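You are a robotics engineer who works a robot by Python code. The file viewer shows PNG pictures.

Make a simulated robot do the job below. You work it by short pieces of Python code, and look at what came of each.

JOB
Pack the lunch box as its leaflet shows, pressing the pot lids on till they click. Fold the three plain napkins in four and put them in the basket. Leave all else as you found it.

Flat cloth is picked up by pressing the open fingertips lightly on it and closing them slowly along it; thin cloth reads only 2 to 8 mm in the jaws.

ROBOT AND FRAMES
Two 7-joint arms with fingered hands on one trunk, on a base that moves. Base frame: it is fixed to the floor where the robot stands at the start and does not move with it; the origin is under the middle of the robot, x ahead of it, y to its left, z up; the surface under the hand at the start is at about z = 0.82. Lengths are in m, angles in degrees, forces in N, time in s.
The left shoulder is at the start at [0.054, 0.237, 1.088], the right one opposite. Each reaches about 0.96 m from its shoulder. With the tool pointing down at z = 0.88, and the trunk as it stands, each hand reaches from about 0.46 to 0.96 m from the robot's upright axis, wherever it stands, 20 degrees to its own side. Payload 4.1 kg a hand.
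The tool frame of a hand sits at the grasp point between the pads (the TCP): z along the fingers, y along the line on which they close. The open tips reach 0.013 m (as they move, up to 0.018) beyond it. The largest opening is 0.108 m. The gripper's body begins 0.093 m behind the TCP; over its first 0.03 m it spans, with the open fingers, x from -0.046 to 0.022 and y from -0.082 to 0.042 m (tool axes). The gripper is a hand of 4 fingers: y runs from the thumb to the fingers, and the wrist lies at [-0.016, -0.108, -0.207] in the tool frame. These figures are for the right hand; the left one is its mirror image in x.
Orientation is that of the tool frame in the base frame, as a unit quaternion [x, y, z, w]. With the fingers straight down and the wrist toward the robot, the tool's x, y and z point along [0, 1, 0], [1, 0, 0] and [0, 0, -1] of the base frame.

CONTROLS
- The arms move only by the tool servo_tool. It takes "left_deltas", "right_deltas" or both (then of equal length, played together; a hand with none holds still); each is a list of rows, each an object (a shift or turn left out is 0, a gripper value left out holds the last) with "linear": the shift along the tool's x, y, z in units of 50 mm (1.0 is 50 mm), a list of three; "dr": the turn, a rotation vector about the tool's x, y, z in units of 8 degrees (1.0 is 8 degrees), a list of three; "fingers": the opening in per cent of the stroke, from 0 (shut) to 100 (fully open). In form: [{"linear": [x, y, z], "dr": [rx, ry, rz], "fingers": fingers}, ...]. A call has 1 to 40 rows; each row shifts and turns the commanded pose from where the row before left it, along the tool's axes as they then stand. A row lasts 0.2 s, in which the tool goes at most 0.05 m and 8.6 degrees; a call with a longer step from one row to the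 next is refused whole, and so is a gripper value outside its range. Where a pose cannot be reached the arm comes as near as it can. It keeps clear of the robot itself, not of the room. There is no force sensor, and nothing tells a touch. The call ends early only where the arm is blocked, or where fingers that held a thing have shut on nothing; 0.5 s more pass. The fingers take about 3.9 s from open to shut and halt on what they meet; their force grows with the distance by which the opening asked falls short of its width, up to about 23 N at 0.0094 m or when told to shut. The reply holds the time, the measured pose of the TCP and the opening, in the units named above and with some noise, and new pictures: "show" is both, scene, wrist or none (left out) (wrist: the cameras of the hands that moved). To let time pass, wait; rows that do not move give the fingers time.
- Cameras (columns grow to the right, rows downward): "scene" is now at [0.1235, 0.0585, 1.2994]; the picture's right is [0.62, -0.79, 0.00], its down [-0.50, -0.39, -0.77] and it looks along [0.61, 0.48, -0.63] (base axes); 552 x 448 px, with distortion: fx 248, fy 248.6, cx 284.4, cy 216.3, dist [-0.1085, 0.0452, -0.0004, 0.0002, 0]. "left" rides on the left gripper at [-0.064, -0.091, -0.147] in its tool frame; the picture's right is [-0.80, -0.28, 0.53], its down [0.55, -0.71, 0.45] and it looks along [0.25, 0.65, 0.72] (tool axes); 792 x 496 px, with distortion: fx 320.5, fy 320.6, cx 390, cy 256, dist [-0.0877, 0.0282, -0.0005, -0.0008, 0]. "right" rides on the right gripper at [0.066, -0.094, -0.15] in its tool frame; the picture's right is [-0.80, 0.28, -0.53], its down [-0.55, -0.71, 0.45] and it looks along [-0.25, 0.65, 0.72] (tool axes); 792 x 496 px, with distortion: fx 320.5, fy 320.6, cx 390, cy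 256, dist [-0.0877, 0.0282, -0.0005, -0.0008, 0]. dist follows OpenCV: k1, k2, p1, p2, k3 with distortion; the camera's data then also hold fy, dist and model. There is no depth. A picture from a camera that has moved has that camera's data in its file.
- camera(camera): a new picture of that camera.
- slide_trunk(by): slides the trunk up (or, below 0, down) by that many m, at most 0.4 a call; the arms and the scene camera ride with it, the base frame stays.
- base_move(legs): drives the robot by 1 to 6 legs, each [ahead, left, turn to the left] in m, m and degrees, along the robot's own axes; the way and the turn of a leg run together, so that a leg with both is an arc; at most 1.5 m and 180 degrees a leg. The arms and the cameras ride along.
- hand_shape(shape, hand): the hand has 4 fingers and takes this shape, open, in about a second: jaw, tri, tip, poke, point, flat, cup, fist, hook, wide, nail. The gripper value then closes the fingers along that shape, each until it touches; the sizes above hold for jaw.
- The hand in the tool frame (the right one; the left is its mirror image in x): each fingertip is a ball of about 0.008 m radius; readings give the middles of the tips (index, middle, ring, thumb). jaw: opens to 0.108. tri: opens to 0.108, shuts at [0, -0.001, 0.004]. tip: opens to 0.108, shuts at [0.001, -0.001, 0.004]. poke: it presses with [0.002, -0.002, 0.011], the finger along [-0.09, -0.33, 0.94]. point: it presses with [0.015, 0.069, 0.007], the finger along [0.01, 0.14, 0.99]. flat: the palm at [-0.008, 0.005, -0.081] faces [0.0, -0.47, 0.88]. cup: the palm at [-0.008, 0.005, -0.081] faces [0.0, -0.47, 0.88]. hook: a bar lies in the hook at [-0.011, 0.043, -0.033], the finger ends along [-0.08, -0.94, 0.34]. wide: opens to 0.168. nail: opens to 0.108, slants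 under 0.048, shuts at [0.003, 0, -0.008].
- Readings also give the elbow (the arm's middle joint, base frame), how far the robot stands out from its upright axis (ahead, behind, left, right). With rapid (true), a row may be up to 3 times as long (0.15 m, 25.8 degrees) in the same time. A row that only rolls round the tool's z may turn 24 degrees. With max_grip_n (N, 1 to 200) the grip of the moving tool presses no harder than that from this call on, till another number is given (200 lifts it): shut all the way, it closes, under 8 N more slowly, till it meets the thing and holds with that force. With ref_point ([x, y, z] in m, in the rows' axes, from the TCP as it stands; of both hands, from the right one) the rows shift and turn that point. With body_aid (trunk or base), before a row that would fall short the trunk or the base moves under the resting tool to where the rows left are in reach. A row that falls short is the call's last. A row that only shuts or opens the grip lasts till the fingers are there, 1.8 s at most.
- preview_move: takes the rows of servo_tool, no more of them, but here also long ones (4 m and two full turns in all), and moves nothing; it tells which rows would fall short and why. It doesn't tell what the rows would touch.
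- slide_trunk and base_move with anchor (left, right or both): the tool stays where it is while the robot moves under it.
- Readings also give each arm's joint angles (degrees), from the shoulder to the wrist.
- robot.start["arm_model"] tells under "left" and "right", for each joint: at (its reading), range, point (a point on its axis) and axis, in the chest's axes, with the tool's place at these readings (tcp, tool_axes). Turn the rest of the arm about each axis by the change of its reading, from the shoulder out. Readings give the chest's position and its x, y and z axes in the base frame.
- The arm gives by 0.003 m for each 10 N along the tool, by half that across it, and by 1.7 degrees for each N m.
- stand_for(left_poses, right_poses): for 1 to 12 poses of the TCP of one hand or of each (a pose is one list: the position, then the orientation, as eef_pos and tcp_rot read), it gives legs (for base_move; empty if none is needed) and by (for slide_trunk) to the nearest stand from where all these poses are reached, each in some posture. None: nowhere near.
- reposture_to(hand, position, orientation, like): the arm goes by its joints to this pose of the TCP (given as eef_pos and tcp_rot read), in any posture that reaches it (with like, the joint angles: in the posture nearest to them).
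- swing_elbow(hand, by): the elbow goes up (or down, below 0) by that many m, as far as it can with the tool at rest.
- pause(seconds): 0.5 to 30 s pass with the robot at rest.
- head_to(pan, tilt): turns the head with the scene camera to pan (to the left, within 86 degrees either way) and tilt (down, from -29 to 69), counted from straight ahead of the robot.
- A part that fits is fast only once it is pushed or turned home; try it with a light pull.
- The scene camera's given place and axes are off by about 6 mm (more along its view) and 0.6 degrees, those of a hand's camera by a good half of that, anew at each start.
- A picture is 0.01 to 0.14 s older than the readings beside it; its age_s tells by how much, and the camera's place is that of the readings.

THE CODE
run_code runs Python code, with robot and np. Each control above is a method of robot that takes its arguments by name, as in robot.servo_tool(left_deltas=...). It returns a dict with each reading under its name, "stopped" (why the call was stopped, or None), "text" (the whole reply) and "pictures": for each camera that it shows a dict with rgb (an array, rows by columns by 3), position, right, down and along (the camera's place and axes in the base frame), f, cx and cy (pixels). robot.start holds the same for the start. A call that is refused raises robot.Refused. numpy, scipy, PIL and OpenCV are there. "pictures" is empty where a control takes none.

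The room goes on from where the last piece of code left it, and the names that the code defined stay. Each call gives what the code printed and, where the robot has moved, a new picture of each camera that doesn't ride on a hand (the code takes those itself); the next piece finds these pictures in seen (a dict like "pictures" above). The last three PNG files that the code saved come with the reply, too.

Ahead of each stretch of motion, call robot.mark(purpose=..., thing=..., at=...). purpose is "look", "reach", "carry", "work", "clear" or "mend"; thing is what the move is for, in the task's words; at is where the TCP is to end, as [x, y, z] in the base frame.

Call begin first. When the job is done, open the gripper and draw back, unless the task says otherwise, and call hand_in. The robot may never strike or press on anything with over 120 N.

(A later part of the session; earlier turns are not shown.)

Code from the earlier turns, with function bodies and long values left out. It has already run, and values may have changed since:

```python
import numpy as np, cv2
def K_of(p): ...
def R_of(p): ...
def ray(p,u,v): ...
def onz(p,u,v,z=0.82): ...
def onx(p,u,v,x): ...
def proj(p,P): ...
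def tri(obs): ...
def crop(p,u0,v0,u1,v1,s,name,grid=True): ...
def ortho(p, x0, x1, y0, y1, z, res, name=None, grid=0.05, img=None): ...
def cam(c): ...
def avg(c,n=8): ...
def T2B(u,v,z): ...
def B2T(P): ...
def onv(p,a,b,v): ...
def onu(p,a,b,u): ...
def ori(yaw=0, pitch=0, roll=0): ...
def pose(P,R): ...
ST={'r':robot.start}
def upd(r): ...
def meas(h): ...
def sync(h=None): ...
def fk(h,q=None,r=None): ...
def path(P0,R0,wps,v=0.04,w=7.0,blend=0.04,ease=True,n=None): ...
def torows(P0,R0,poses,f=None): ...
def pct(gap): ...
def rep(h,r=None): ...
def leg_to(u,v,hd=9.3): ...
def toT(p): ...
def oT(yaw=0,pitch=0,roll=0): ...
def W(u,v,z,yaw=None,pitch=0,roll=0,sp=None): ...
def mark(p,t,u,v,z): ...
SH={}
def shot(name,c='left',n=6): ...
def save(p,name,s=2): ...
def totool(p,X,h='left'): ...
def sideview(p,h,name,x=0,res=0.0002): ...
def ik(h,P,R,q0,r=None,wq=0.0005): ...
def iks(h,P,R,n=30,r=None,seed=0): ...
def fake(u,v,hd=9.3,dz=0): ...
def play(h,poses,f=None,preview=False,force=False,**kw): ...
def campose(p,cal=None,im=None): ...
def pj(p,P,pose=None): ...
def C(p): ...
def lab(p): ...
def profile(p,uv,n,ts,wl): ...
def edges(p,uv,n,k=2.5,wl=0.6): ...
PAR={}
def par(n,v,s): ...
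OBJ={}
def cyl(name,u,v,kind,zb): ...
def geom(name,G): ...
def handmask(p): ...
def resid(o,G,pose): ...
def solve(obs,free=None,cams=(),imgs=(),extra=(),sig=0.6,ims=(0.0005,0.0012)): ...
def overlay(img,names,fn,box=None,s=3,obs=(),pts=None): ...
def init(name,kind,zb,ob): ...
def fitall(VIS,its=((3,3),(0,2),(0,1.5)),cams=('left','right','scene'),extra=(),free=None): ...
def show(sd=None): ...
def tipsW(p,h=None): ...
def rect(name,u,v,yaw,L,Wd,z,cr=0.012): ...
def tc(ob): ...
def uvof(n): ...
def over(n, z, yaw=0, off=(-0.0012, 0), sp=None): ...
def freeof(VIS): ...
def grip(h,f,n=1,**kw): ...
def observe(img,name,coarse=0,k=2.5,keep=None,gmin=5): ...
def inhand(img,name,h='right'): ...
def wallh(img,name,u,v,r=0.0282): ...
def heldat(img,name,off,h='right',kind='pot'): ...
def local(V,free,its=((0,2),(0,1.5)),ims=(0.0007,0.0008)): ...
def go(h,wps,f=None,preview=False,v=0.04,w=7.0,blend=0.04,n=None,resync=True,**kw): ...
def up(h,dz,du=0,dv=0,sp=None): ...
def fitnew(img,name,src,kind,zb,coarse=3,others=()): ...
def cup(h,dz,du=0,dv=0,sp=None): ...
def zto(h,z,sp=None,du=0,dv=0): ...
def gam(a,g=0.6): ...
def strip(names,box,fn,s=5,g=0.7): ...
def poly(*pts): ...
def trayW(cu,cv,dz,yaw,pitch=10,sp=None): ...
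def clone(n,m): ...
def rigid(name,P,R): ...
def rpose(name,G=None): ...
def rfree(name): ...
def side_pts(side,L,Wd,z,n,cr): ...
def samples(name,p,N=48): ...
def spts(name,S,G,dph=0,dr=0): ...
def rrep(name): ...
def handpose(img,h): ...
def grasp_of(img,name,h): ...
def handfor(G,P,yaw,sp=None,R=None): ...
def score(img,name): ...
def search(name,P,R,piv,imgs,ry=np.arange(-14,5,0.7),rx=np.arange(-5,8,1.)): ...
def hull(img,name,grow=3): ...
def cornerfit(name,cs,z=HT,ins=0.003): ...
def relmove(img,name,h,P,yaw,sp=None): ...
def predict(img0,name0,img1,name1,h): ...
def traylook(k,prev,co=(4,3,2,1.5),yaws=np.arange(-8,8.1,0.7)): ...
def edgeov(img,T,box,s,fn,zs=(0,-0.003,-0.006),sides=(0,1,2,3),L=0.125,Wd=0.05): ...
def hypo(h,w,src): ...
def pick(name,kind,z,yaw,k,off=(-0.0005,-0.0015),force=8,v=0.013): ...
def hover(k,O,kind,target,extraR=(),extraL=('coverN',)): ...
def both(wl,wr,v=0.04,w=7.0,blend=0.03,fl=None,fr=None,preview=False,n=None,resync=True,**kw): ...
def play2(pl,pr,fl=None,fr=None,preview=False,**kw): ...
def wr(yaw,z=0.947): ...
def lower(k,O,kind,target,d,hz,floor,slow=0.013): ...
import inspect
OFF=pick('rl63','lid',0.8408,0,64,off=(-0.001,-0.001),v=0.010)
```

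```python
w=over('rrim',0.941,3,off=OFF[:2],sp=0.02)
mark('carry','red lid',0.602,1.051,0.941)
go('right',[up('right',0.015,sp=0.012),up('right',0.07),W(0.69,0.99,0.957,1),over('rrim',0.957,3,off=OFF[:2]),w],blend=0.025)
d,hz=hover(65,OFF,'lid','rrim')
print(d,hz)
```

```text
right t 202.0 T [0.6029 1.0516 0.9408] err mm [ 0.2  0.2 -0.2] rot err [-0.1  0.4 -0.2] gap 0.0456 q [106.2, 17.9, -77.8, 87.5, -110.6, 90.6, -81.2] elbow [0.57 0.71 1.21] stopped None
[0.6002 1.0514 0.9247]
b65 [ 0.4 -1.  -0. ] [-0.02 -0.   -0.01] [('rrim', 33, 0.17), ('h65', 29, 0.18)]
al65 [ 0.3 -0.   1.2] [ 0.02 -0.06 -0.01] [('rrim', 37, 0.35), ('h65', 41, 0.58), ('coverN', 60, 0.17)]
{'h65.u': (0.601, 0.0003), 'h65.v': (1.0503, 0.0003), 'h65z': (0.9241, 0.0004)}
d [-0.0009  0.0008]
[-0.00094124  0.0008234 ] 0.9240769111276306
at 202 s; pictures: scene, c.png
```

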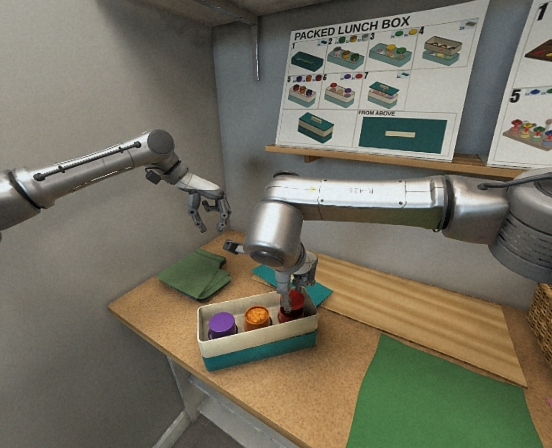

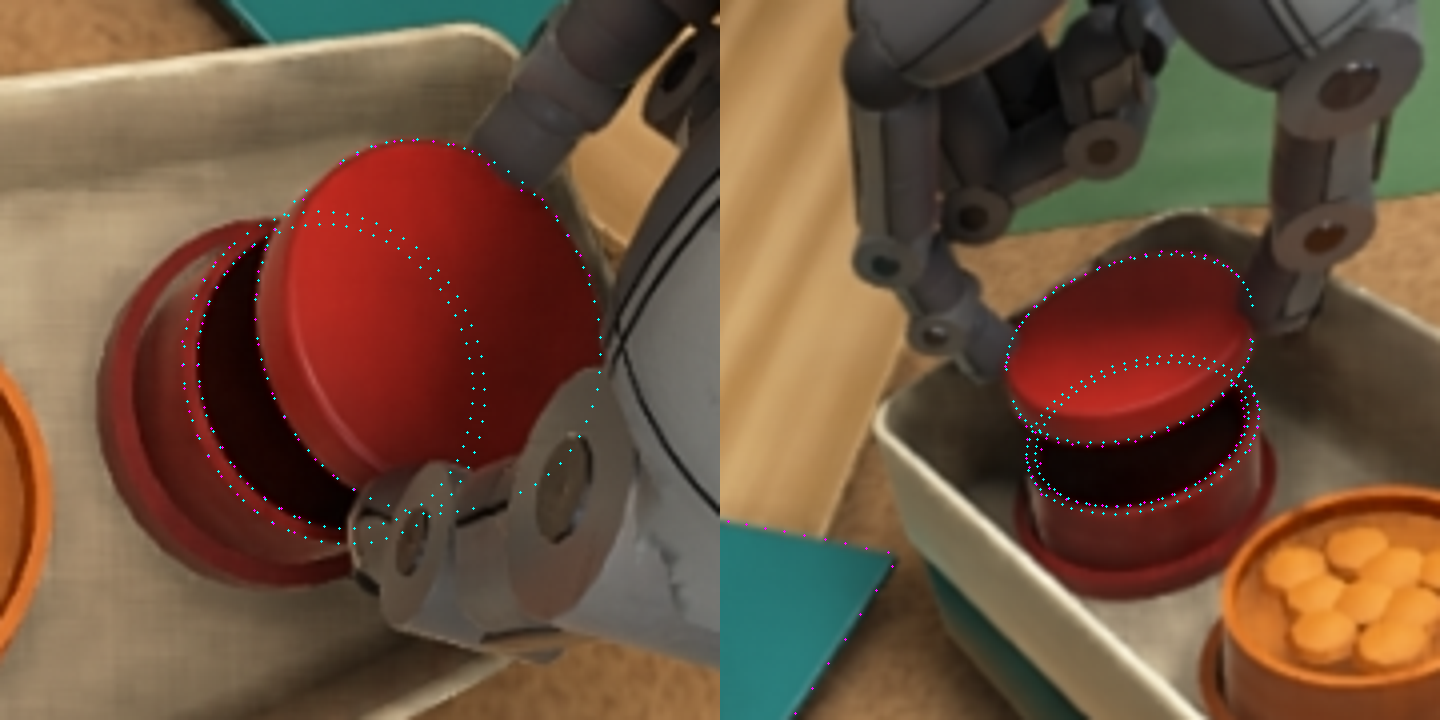

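```python
P,_=meas('right'); PT=B2T(P) if abs(P[1]-1.05)>0.03 else P
print(P,PT)
mark('carry','red lid',0.602,1.0524,0.917)
dz=0.9003-hz
go('right',[up('right',dz*0.5,d[0],d[1],sp=0.008),up('right',dz,d[0],d[1],sp=0.006)],blend=0.005,max_grip_n=12)
shot('b66','right'); shot('al66','left')
crop(SH['al66'],480,80,660,260,4,'s1.png') if False else None
print(pj(SH['al66'],np.array([[0.600,1.051,0.9]])) if False else '')
save(SH['al66'],'s1.png'); strip(['b66'],(280,250,450,420),'s2.png',4)
```

```text
[0.425  1.1352 0.9408] [0.60286634 1.05159699 0.9408    ]
right t 203.5 T [0.6024 1.0527 0.9184] err mm [0.5 0.3 1.4] rot err [ 0.3 -0.4 -0. ] gap 0.045 q [104.7, 17.0, -79.4, 88.1, -112.5, 89.4, -79.4] elbow [0.57 0.71 1.2 ] stopped None
at 203 s; pictures: scene, s1.png, s2.png
```

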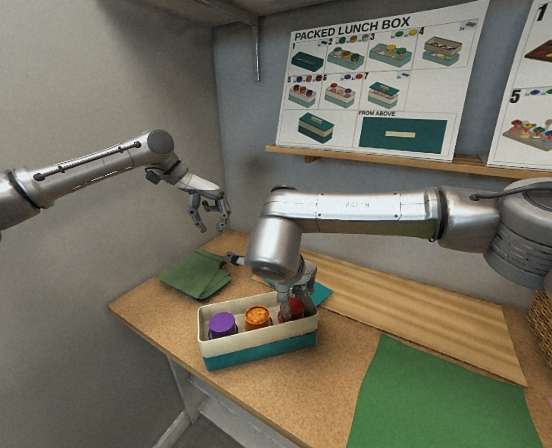

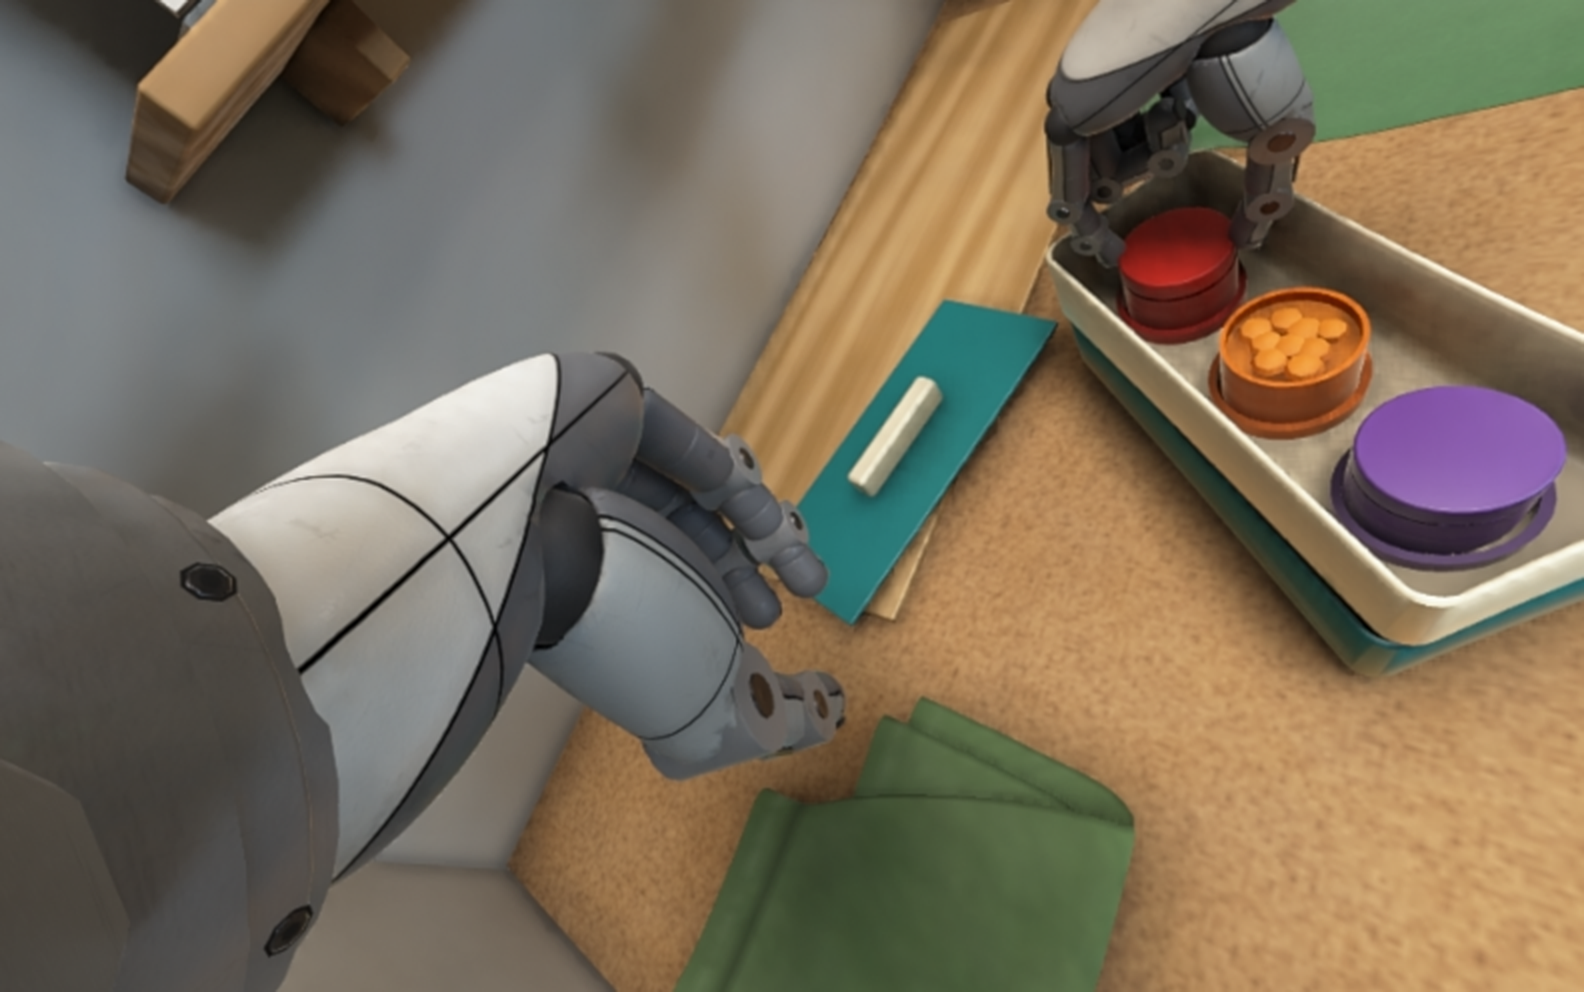

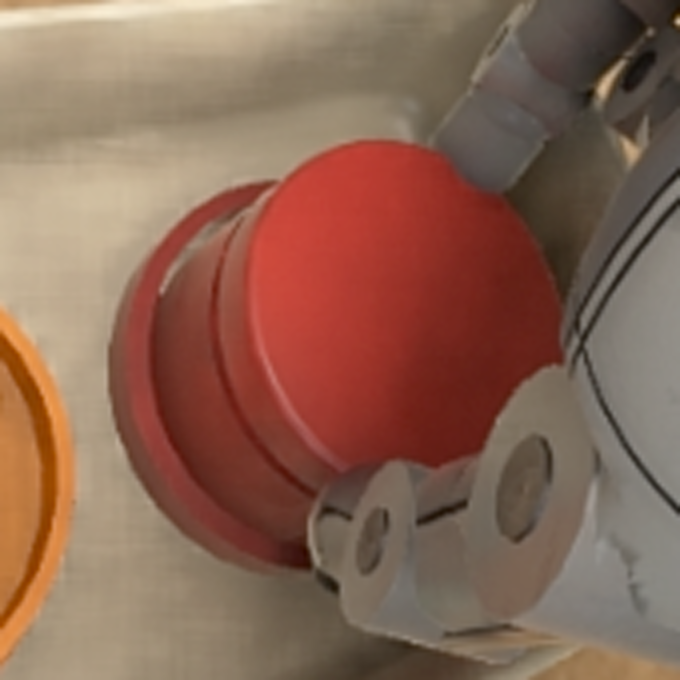

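```python
mark('work','red lid: press till it clicks',0.602,1.0524,0.908)
go('right',[cup('right',-0.009)],v=0.003,resync=False)
shot('b67','right'); shot('al67','left')
strip(['al66','al67'],(540,90,640,180),'s1.png',5)
strip(['b66','b67'],(300,270,430,410),'s2.png',4)
```

```text
right t 204.8 T [0.6025 1.0529 0.9152] err mm [0.5 0.5 7.2] rot err [ 0.4 -0.4 -0. ] gap 0.0463 q [104.4, 16.8, -79.6, 87.9, -112.8, 89.1, -79.3] elbow [0.57 0.71 1.19] stopped None
at 205 s; pictures: scene, s1.png, s2.png
```

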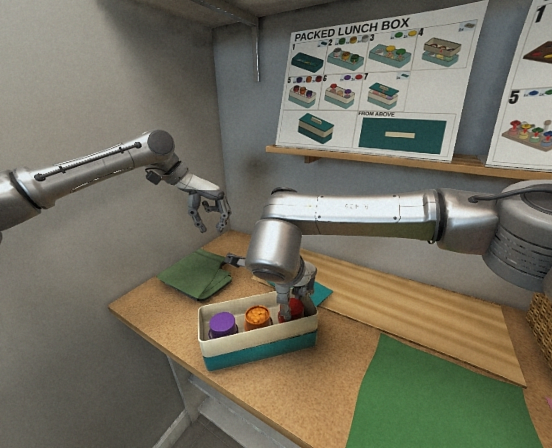

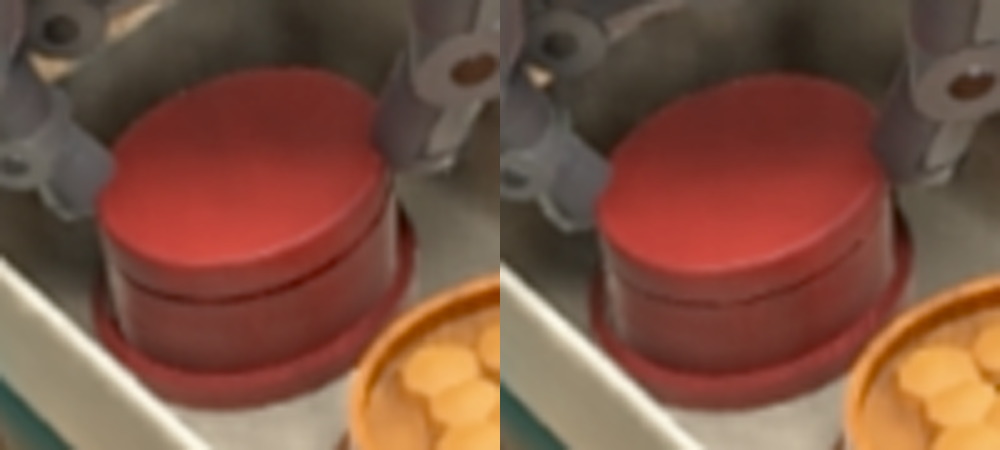

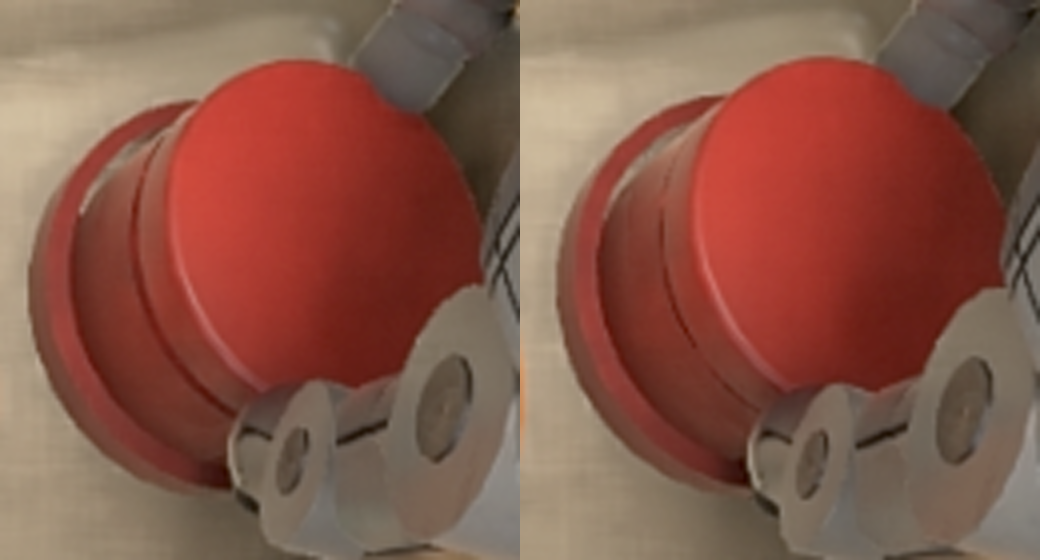

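```python
mark('work','red lid: light pull check',0.602,1.0524,0.921)
go('right',[zto('right',0.9212)],v=0.005,resync=False)
shot('b68','right'); shot('al68','left')
strip(['al67','al68'],(540,90,640,180),'s1.png',5)
strip(['b67','b68'],(300,270,430,410),'s2.png',4)
```

```text
right t 206.1 T [0.6025 1.0529 0.9206] err mm [ 0.5  0.5 -0.6] rot err [ 0.2 -0.3 -0. ] gap 0.0456 q [105.0, 17.0, -79.3, 88.0, -112.2, 89.5, -79.6] elbow [0.57 0.71 1.2 ] stopped None
at 206 s; pictures: scene, s1.png, s2.png
```

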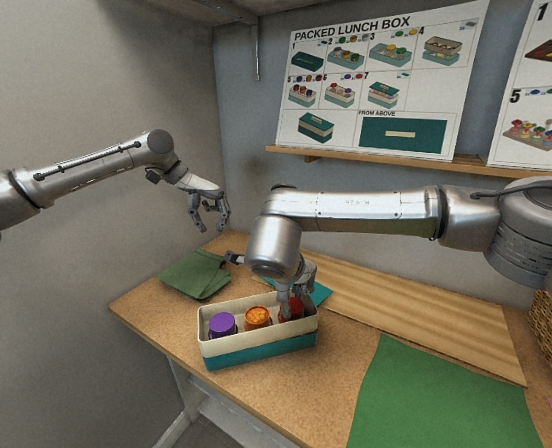

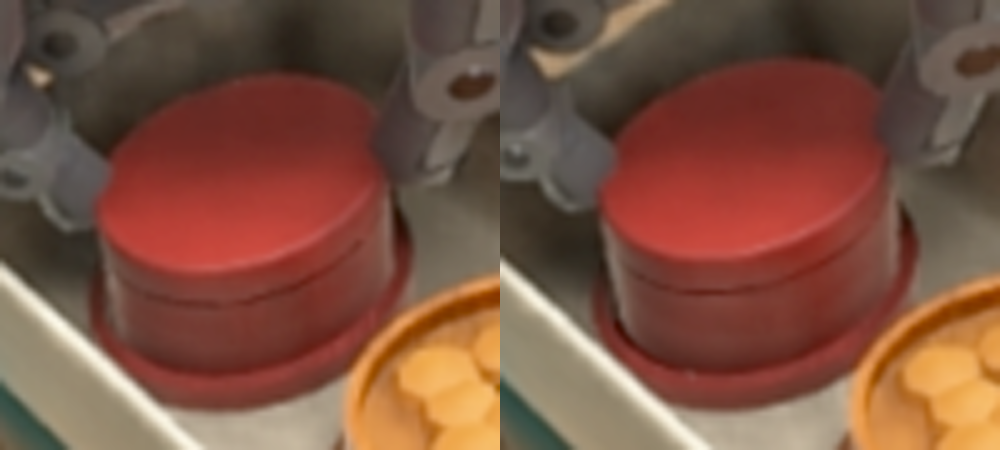

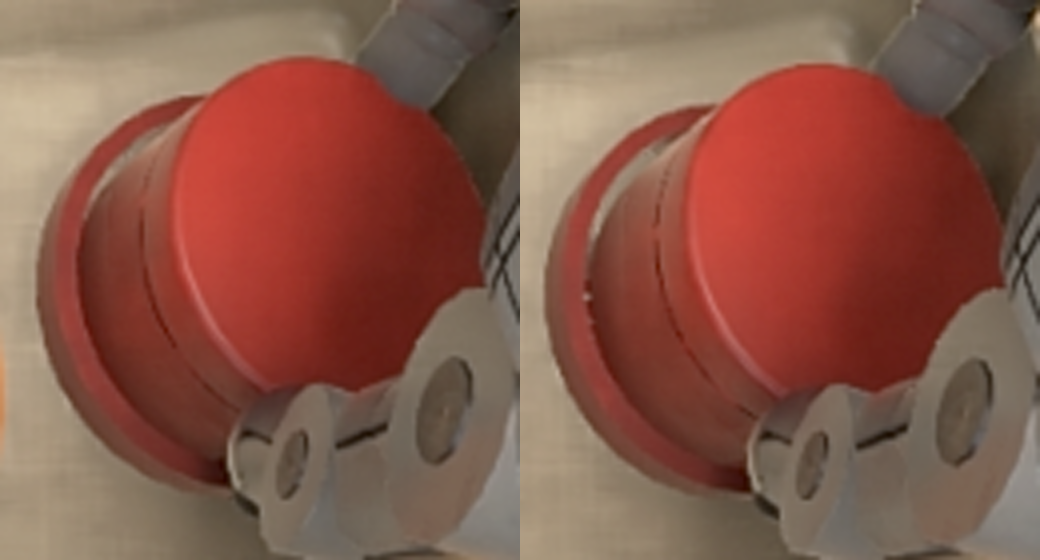

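```python
mark('clear','red lid',0.602,1.0524,0.975)
go('right',[zto('right',0.9158)],v=0.005,resync=False)
grip('right',pct(0.061))
print(robot.start['arm_model']['right'])
for nm,h,wps in [('R','right',[up('right',0.05),W(0.74,1.13,0.95,-14.5),W(0.7616,1.1436,0.855,-14.5),W(0.7616,1.1436,0.96,-14.5),W(0.544,1.1055,0.975,45.6),W(0.544,1.1055,0.94,45.6)]),
                 ('L','left',[W(0.7616,1.1436,0.93,-14.5),W(0.7616,1.1436,0.855,-14.5),W(0.7616,1.1436,0.96,-14.5),W(0.65,1.14,0.975,-75),W(0.544,1.1055,0.975,-134.4),W(0.544,1.1055,0.94,-134.4)])]:
    try:
        print(nm, go(h,wps,preview=True))
    except Exception as e: print(nm,'ERR',e)
```

```text
right t 207.0 T [0.6023 1.0527 0.917 ] err mm [0.4 0.3 1.2] rot err [ 0.3 -0.4 -0. ] gap 0.0456 q [104.8, 16.9, -79.5, 88.1, -112.4, 89.3, -79.3] elbow [0.57 0.71 1.2 ] stopped None
right t 208.5 T [0.6026 1.0527 0.9159] err mm [0.7 0.3 0.1] rot err [ 0.2 -0.3 -0. ] gap 0.0634 q [104.7, 16.9, -79.6, 88.1, -112.5, 89.3, -79.3] elbow [0.57 0.71 1.2 ] stopped None
[[-0.0007, 0.0381, 0.004], [-0.0094, -0.0037, -0.051], [-0.0279, -0.0076, -0.0609], [-0.0042, -0.0392, 0.0031]]
{'at': [102.61, 36.71, -68.96, 100.0, -108.54, 91.71, -95.82], 'range': [[-66.0, 170.0], [-23.0, 147.0], [-147.0, 147.0], [2.0, 144.0], [-164.0, 164.0], [-115.0, 115.0], [-172.0, 172.0]], 'point': [[0.0678, -0.1679, 0.0001], [0.089, -0.2337, 0.0253], [0.1945, -0.2635, 0.0594], [0.448, -0.3025, 0.1434], [0.4844, -0.2003, 0.1628], [0.4468, 0.0296, 0.1435], [0.48, 0.0298, 0.0997]], 'axis': [[-0.0006, -0.956, 0.2935], [0.2203, -0.2864, -0.9324], [0.9191, -0.2591, 0.2967], [-0.3229, -0.0639, 0.9443], [0.0627, 0.9941, 0.0887], [-0.7927, 0.1036, -0.6007], [0.6042, 0.003, -0.7968]], 'slides': [False, False, False, False, False, False, False], 'tcp': [0.5556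, 0.0466, -0.063], 'tool_axes': [[-0.0001, 1.0, 0.0037], [1.0, 0.0001, 0.003], [0.003, 0.0037, -1.0]]}
right hand would fall short: row 7, 9, 10 (row 7: the arm would meet the robot's body; short by 0.012 m and 0.0 degrees; another posture of the arm reaches the last pose; with body_aid the robot looks for a place from which the rows are in reach)
right fingertips at the last pose, as now bent (base frame): [[0.38, 1.209, 0.936], [0.363, 1.169, 0.991], [0.376, 1.156, 1.001], [0.339, 1.144, 0.937]]
R {'stopped': None, 'text': "right hand would fall short: row 7, 9, 10 (row 7: the arm would meet the robot's body; short by 0.012 m and 0.0 degrees; another posture of the arm reaches the last pose; with body_aid the robot looks for a place from which the rows are in reach)\nright fingertips at the last pose, as now bent (base frame): [[0.38, 1.209, 0.936], [0.363, 1.169, 0.991], [0.376, 1.156, 1.001], [0.339, 1.144, 0.937]]", 'right hand would fall short': "row 7, 9, 10 (row 7: the arm would meet the robot's body; short by 0.012 m and 0.0 degrees; another posture of the arm reaches the last pose; with body_aid the robot looks for a place from which the rows are in reach)", 'right fingertips at the last pose, as now bent (base frame)': [[0.38, 1.209, 0.936], [0.363, 1.169, 0.991], [0.376, 1.156, 1.001], [0.339, 1.144, 0.937]], 'pictures': {}}
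every row is in reach
left fingertips at the last pose, as now bent (base frame): [[0.34, 1.167, 0.935], [0.356, 1.156, 0.935], [0.385, 1.168, 1.0], [0.371, 1.194, 0.937]]
L {'stopped': None, 'text': 'every row is in reach\nleft fingertips at the last pose, as now bent (base frame): [[0.34, 1.167, 0.935], [0.356, 1.156, 0.935], [0.385, 1.168, 1.0], [0.371, 1.194, 0.937]]', 'every row is in reach': '', 'left fingertips at the last pose, as now bent (base frame)': [[0.34, 1.167, 0.935], [0.356, 1.156, 0.935], [0.385, 1.168, 1.0], [0.371, 1.194, 0.937]], 'pictures': {}}
at 208 s; pictures: scene
```

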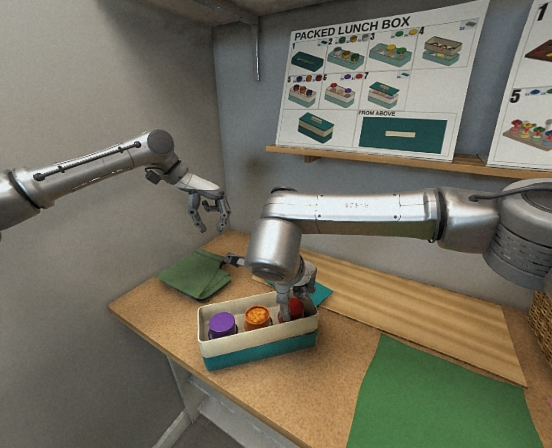

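```python
mark('reach','lunch box cover',0.7616,1.1436,0.90)
r=robot.hand_shape(shape='jaw',hand='left'); upd(r)
wl=[W(0.70,1.24,1.0,-25),W(0.7616,1.1436,0.94,-14.5),W(0.7616,1.1436,0.89,-14.5,sp=0.025)]
wr=[up('right',0.05,sp=0.025),W(0.63,0.95,0.975,15),W(0.66,0.85,0.95,25)]
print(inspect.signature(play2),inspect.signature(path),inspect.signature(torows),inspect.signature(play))
print(both(wl,wr,preview=True)['text'])
```

```text
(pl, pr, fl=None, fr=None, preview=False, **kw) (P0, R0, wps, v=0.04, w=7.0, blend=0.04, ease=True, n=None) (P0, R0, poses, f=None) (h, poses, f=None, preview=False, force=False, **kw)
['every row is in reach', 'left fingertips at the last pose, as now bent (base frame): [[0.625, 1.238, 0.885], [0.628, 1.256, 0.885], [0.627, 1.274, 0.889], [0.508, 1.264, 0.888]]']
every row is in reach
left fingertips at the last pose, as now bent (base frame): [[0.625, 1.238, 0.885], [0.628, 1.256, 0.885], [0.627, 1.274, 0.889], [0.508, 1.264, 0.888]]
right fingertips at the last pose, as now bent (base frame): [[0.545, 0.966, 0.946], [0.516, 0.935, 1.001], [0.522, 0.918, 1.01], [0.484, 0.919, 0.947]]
at 209 s; pictures: scene
```

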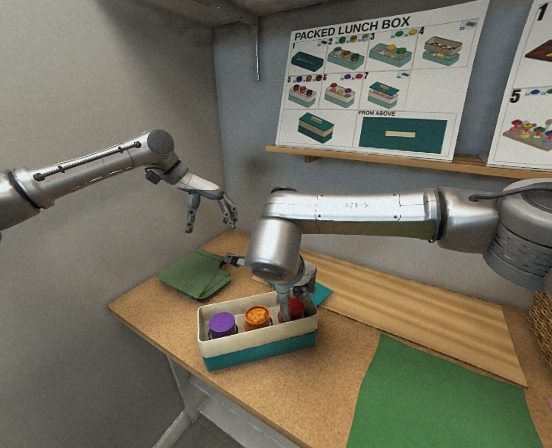

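```python
both(wl,wr,fl=pct(0.04))
shot('a69','left'); shot('br69','right')
save(SH['a69'],'s1.png'); save(SH['br69'],'s2.png')
print(ST['r'].keys())
```

```text
left t 211.7 T [0.7622 1.1435 0.89  ] err mm [ 0.6 -0.1  0. ] rot err [ 0.3 -0.  -0.2] gap 0.039 q [74.3, 65.0, -72.6, 106.2, 67.1, -53.6, 40.7] elbow [0.36 1.36 1.11] stopped None
right t 211.7 T [0.6595 0.849  0.95  ] err mm [-0.5 -1.   0. ] rot err [ 0.1 -0.1  0.2] gap 0.0634 q [94.9, 54.7, -75.0, 112.4, -109.6, 71.9, -111.9] elbow [0.57 0.46 1.2 ] stopped None
dict_keys(['stopped', 'text', 'time_s', 'left_eef_pos', 'left_tcp_rot', 'left_finger_gap', 'left_shape', 'left_fingertips', 'left_joint angles', 'left_elbow', 'right_eef_pos', 'right_tcp_rot', 'right_finger_gap', 'right_shape', 'right_fingertips', 'right_joint angles', 'right_elbow', "left joints allow a turn about the tool's z of", "right joints allow a turn about the tool's z of", 'trunk travel left (down, up)', 'robot x, y, heading', 'stands out', 'chest position', 'chest axes', 'head pan, tilt', 'pictures'])
at 212 s; pictures: scene, s1.png, s2.png
```

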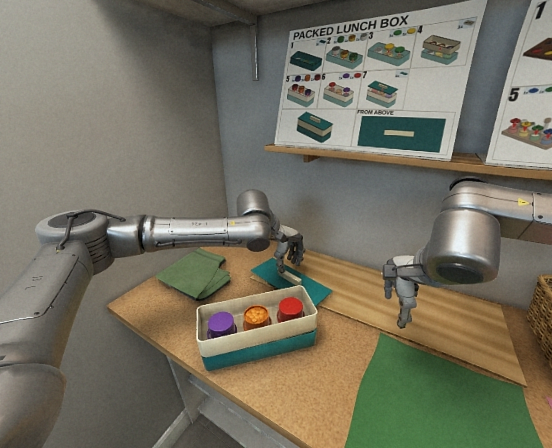

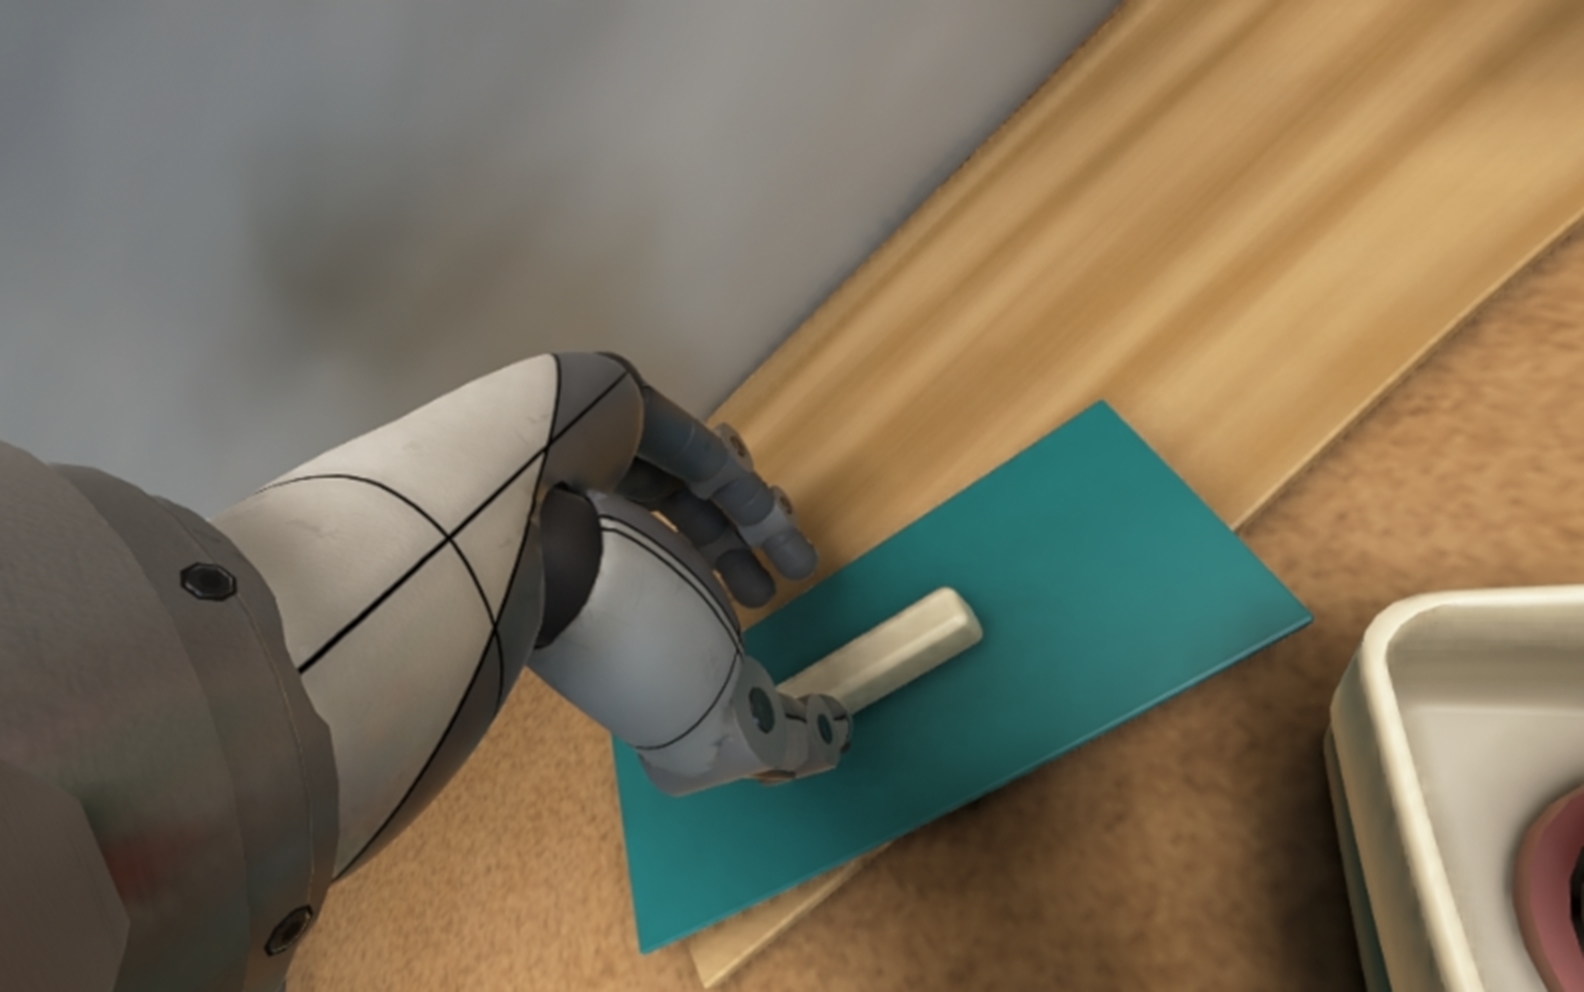

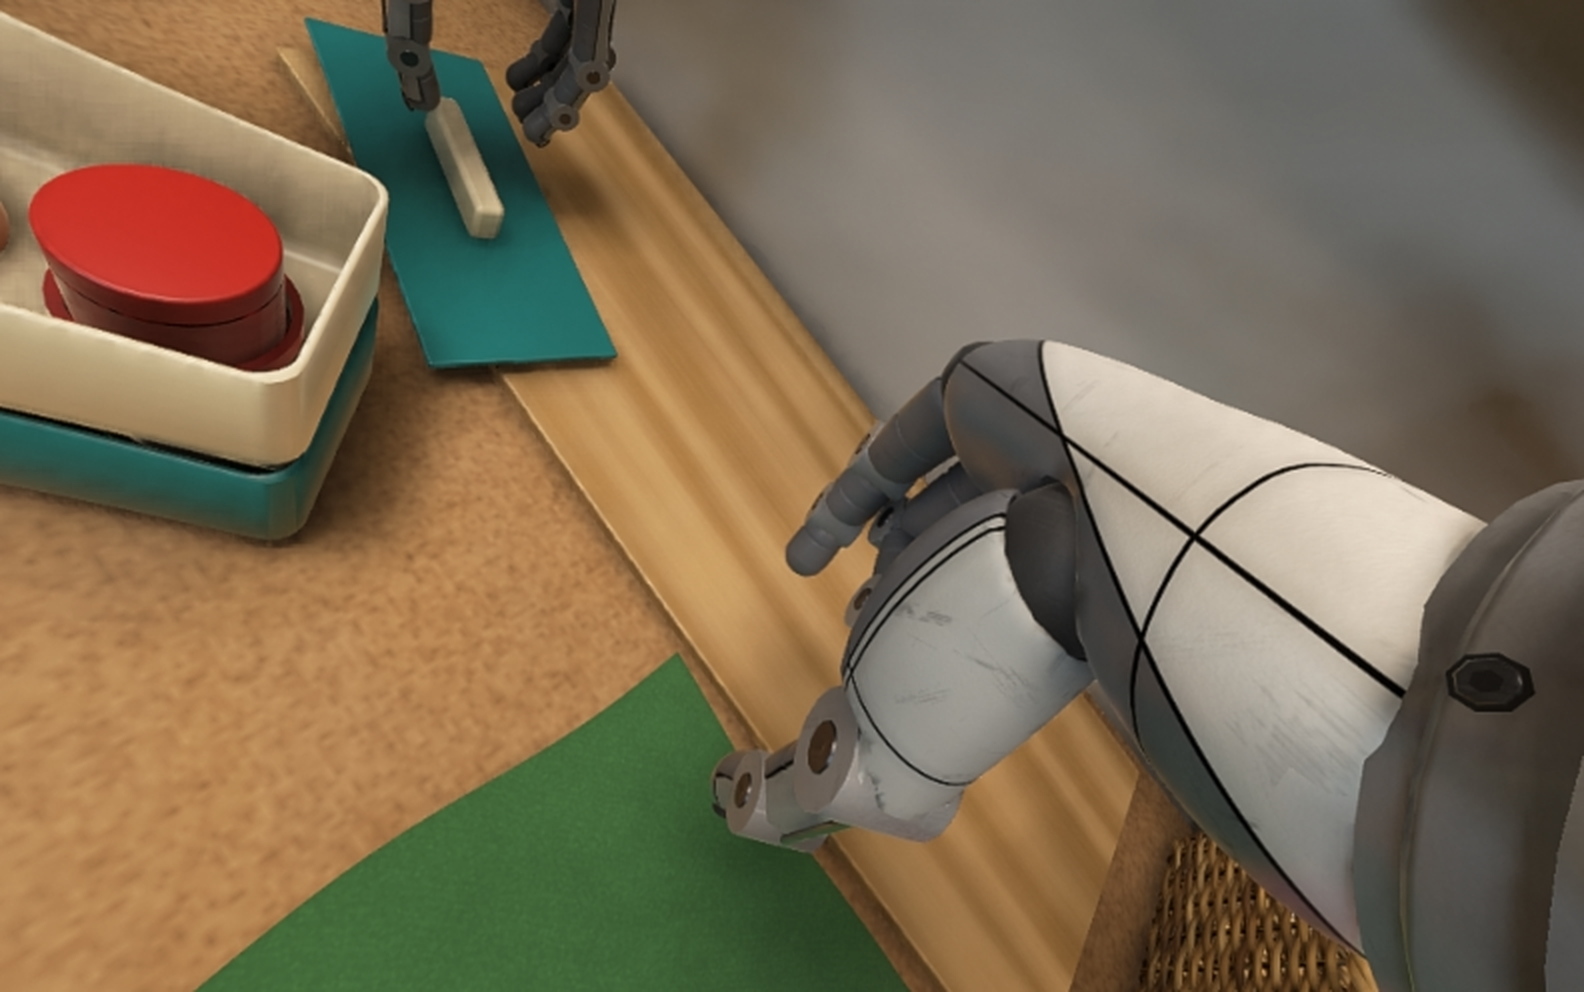

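```python
crop(SH['a69'],380,270,510,380,8,'s1.png')
crop(SH['br69'],190,30,290,130,8,'s2.png')
crop(SH['br69'],0,150,200,290,6,'s3.png')
print({k:round(PAR[k],4) for k in PAR if k.startswith('coverN') or k.startswith('TT') or k.startswith('B.') or k.startswith('box.') or k.startswith('tray.')})
print(OBJ['coverN'], OBJ['TT'])
```

```text
{'box.u': 0.544, 'box.v': 1.106, 'box.a': np.float64(-0.7884), 'box.L': 0.1249, 'box.W': 0.0498, 'box.z': 0.8673, 'tray.u': np.float64(0.8971), 'tray.v': np.float64(1.1249), 'tray.a': np.float64(1.5689), 'tray.L': np.float64(0.1247), 'tray.W': np.float64(0.0502), 'tray.z': np.float64(0.8788), 'coverN.u': np.float64(0.7616), 'coverN.v': np.float64(1.1436), 'coverN.a': np.float64(1.3175), 'coverN.L': 0.1249, 'coverN.W': 0.0503, 'coverN.z': 0.8327, 'B.u': 0.544, 'B.v': 1.106, 'B.z': 0.82, 'B.rx': 0, 'B.ry': 0, 'B.rz': 0, 'TT.u': np.float64(0.544), 'TT.v': np.float64(1.1052), 'TT.z': np.float64(0.8697), 'TT.rx': np.float64(-0.002), 'TT.ry': np.float64(-0.001), 'TT.rz': np.float64(0.0103)}
{'kind': 'rect', 'cr': 0.004, 'all': True} {'kind': 'rigid', 'R0': Rotation.from_matrix(array([[ 0.70710678,  0.70710678,  0.        ],
                            [-0.70710678,  0.70710678, -0.        ],
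                            [-0.        ,  0.        ,  1.        ]])), 'model': 'tray'}
at 212 s; pictures: s1.png, s2.png, s3.png
```

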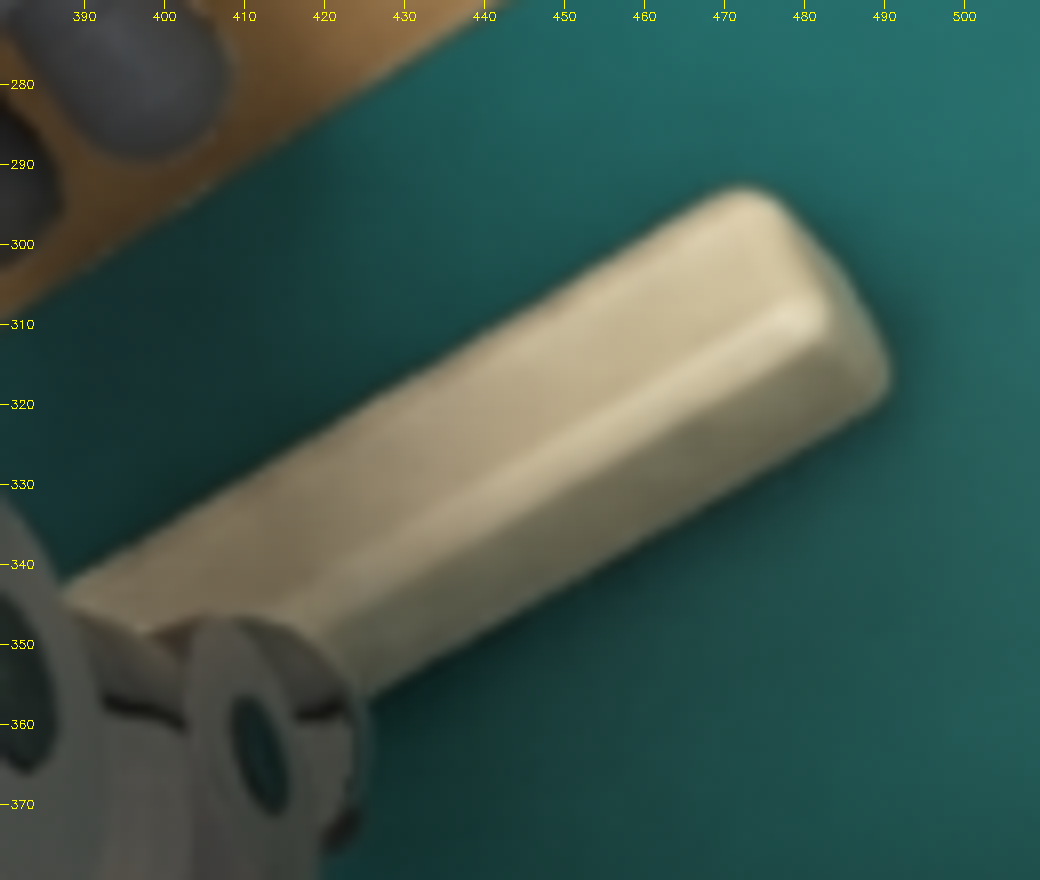

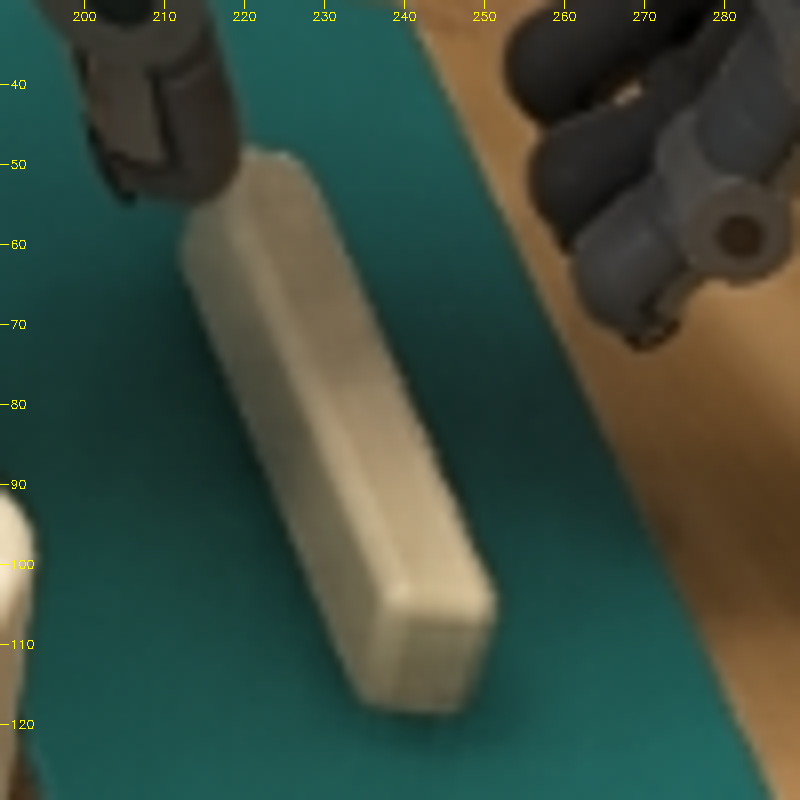

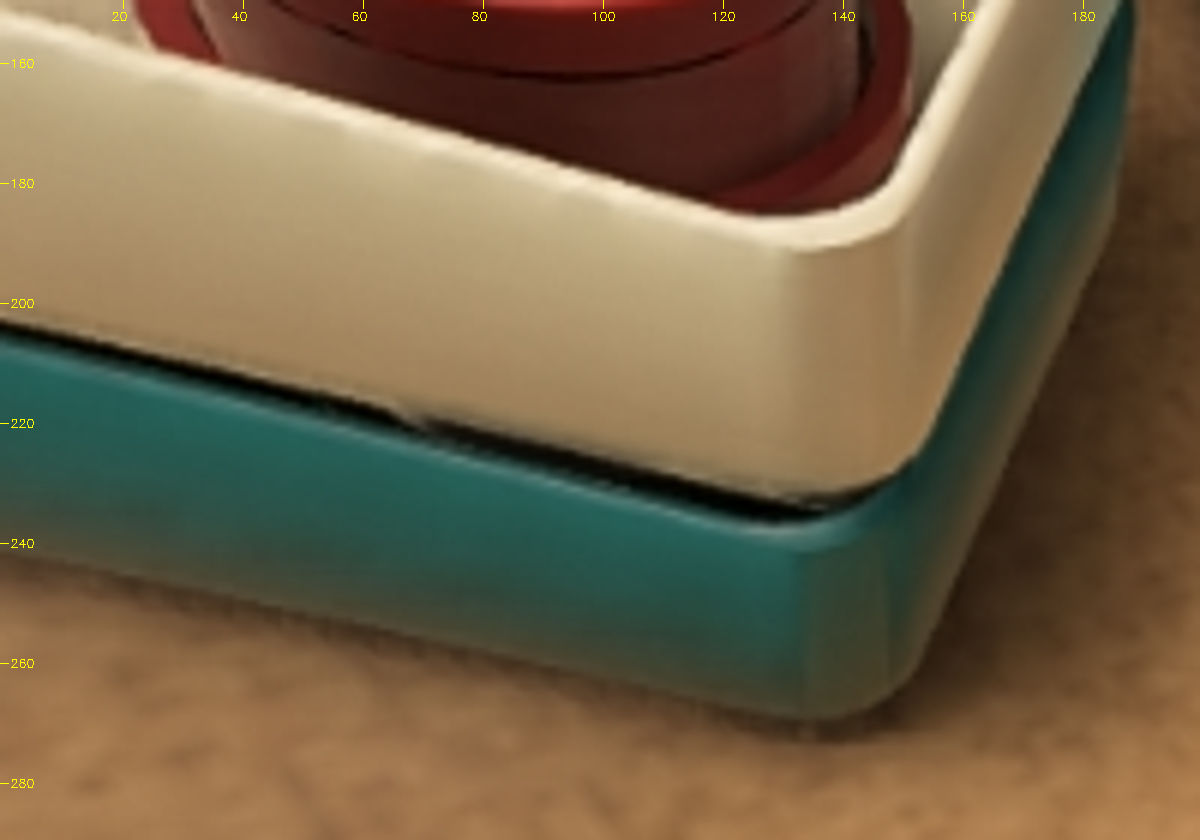

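```python
for ob in ([('a69',473,293.5),('br69',251,104.5)],[('a69',481.5,309.5),('br69',238.5,106)],[('a69',490.5,318),('br69',235,118)],
           [('a69',550.5,200.5),('br69',308,176)],[('a69',655.5,308.5),('br69',214.5,181.5)],[('a69',321,475.5),('br69',152.5,9)]):
    print(tc(ob))
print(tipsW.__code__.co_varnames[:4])
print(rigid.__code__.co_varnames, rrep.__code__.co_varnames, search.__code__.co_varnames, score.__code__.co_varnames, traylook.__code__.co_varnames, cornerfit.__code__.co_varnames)
import dis
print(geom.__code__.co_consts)
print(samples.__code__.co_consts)
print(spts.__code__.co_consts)
```

```text
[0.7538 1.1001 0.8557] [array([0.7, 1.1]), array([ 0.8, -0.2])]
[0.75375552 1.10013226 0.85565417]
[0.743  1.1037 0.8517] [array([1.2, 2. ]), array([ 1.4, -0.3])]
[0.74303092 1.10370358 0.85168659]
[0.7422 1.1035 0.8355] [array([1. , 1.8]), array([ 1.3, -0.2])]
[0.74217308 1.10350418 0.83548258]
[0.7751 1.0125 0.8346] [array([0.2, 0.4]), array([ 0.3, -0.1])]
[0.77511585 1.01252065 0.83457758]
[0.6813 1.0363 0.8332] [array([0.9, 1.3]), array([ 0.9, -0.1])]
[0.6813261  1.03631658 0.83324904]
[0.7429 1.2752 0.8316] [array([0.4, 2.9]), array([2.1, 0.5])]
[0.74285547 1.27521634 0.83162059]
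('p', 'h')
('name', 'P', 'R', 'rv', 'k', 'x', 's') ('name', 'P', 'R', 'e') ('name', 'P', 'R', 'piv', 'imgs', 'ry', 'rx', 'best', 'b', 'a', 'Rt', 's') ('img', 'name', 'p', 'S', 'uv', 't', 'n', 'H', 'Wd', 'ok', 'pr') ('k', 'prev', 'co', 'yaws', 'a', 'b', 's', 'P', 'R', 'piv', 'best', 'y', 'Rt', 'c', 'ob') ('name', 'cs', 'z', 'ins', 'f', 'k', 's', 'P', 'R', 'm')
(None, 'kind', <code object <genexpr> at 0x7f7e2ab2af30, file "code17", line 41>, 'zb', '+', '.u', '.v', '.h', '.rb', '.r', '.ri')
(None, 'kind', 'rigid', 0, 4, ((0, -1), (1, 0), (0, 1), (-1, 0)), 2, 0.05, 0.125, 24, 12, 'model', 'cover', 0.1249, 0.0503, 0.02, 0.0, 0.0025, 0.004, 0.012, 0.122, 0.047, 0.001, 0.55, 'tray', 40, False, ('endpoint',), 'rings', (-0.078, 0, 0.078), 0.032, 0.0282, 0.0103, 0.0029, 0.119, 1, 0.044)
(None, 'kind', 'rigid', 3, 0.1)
at 212 s; pictures: none, as the robot has not moved
```

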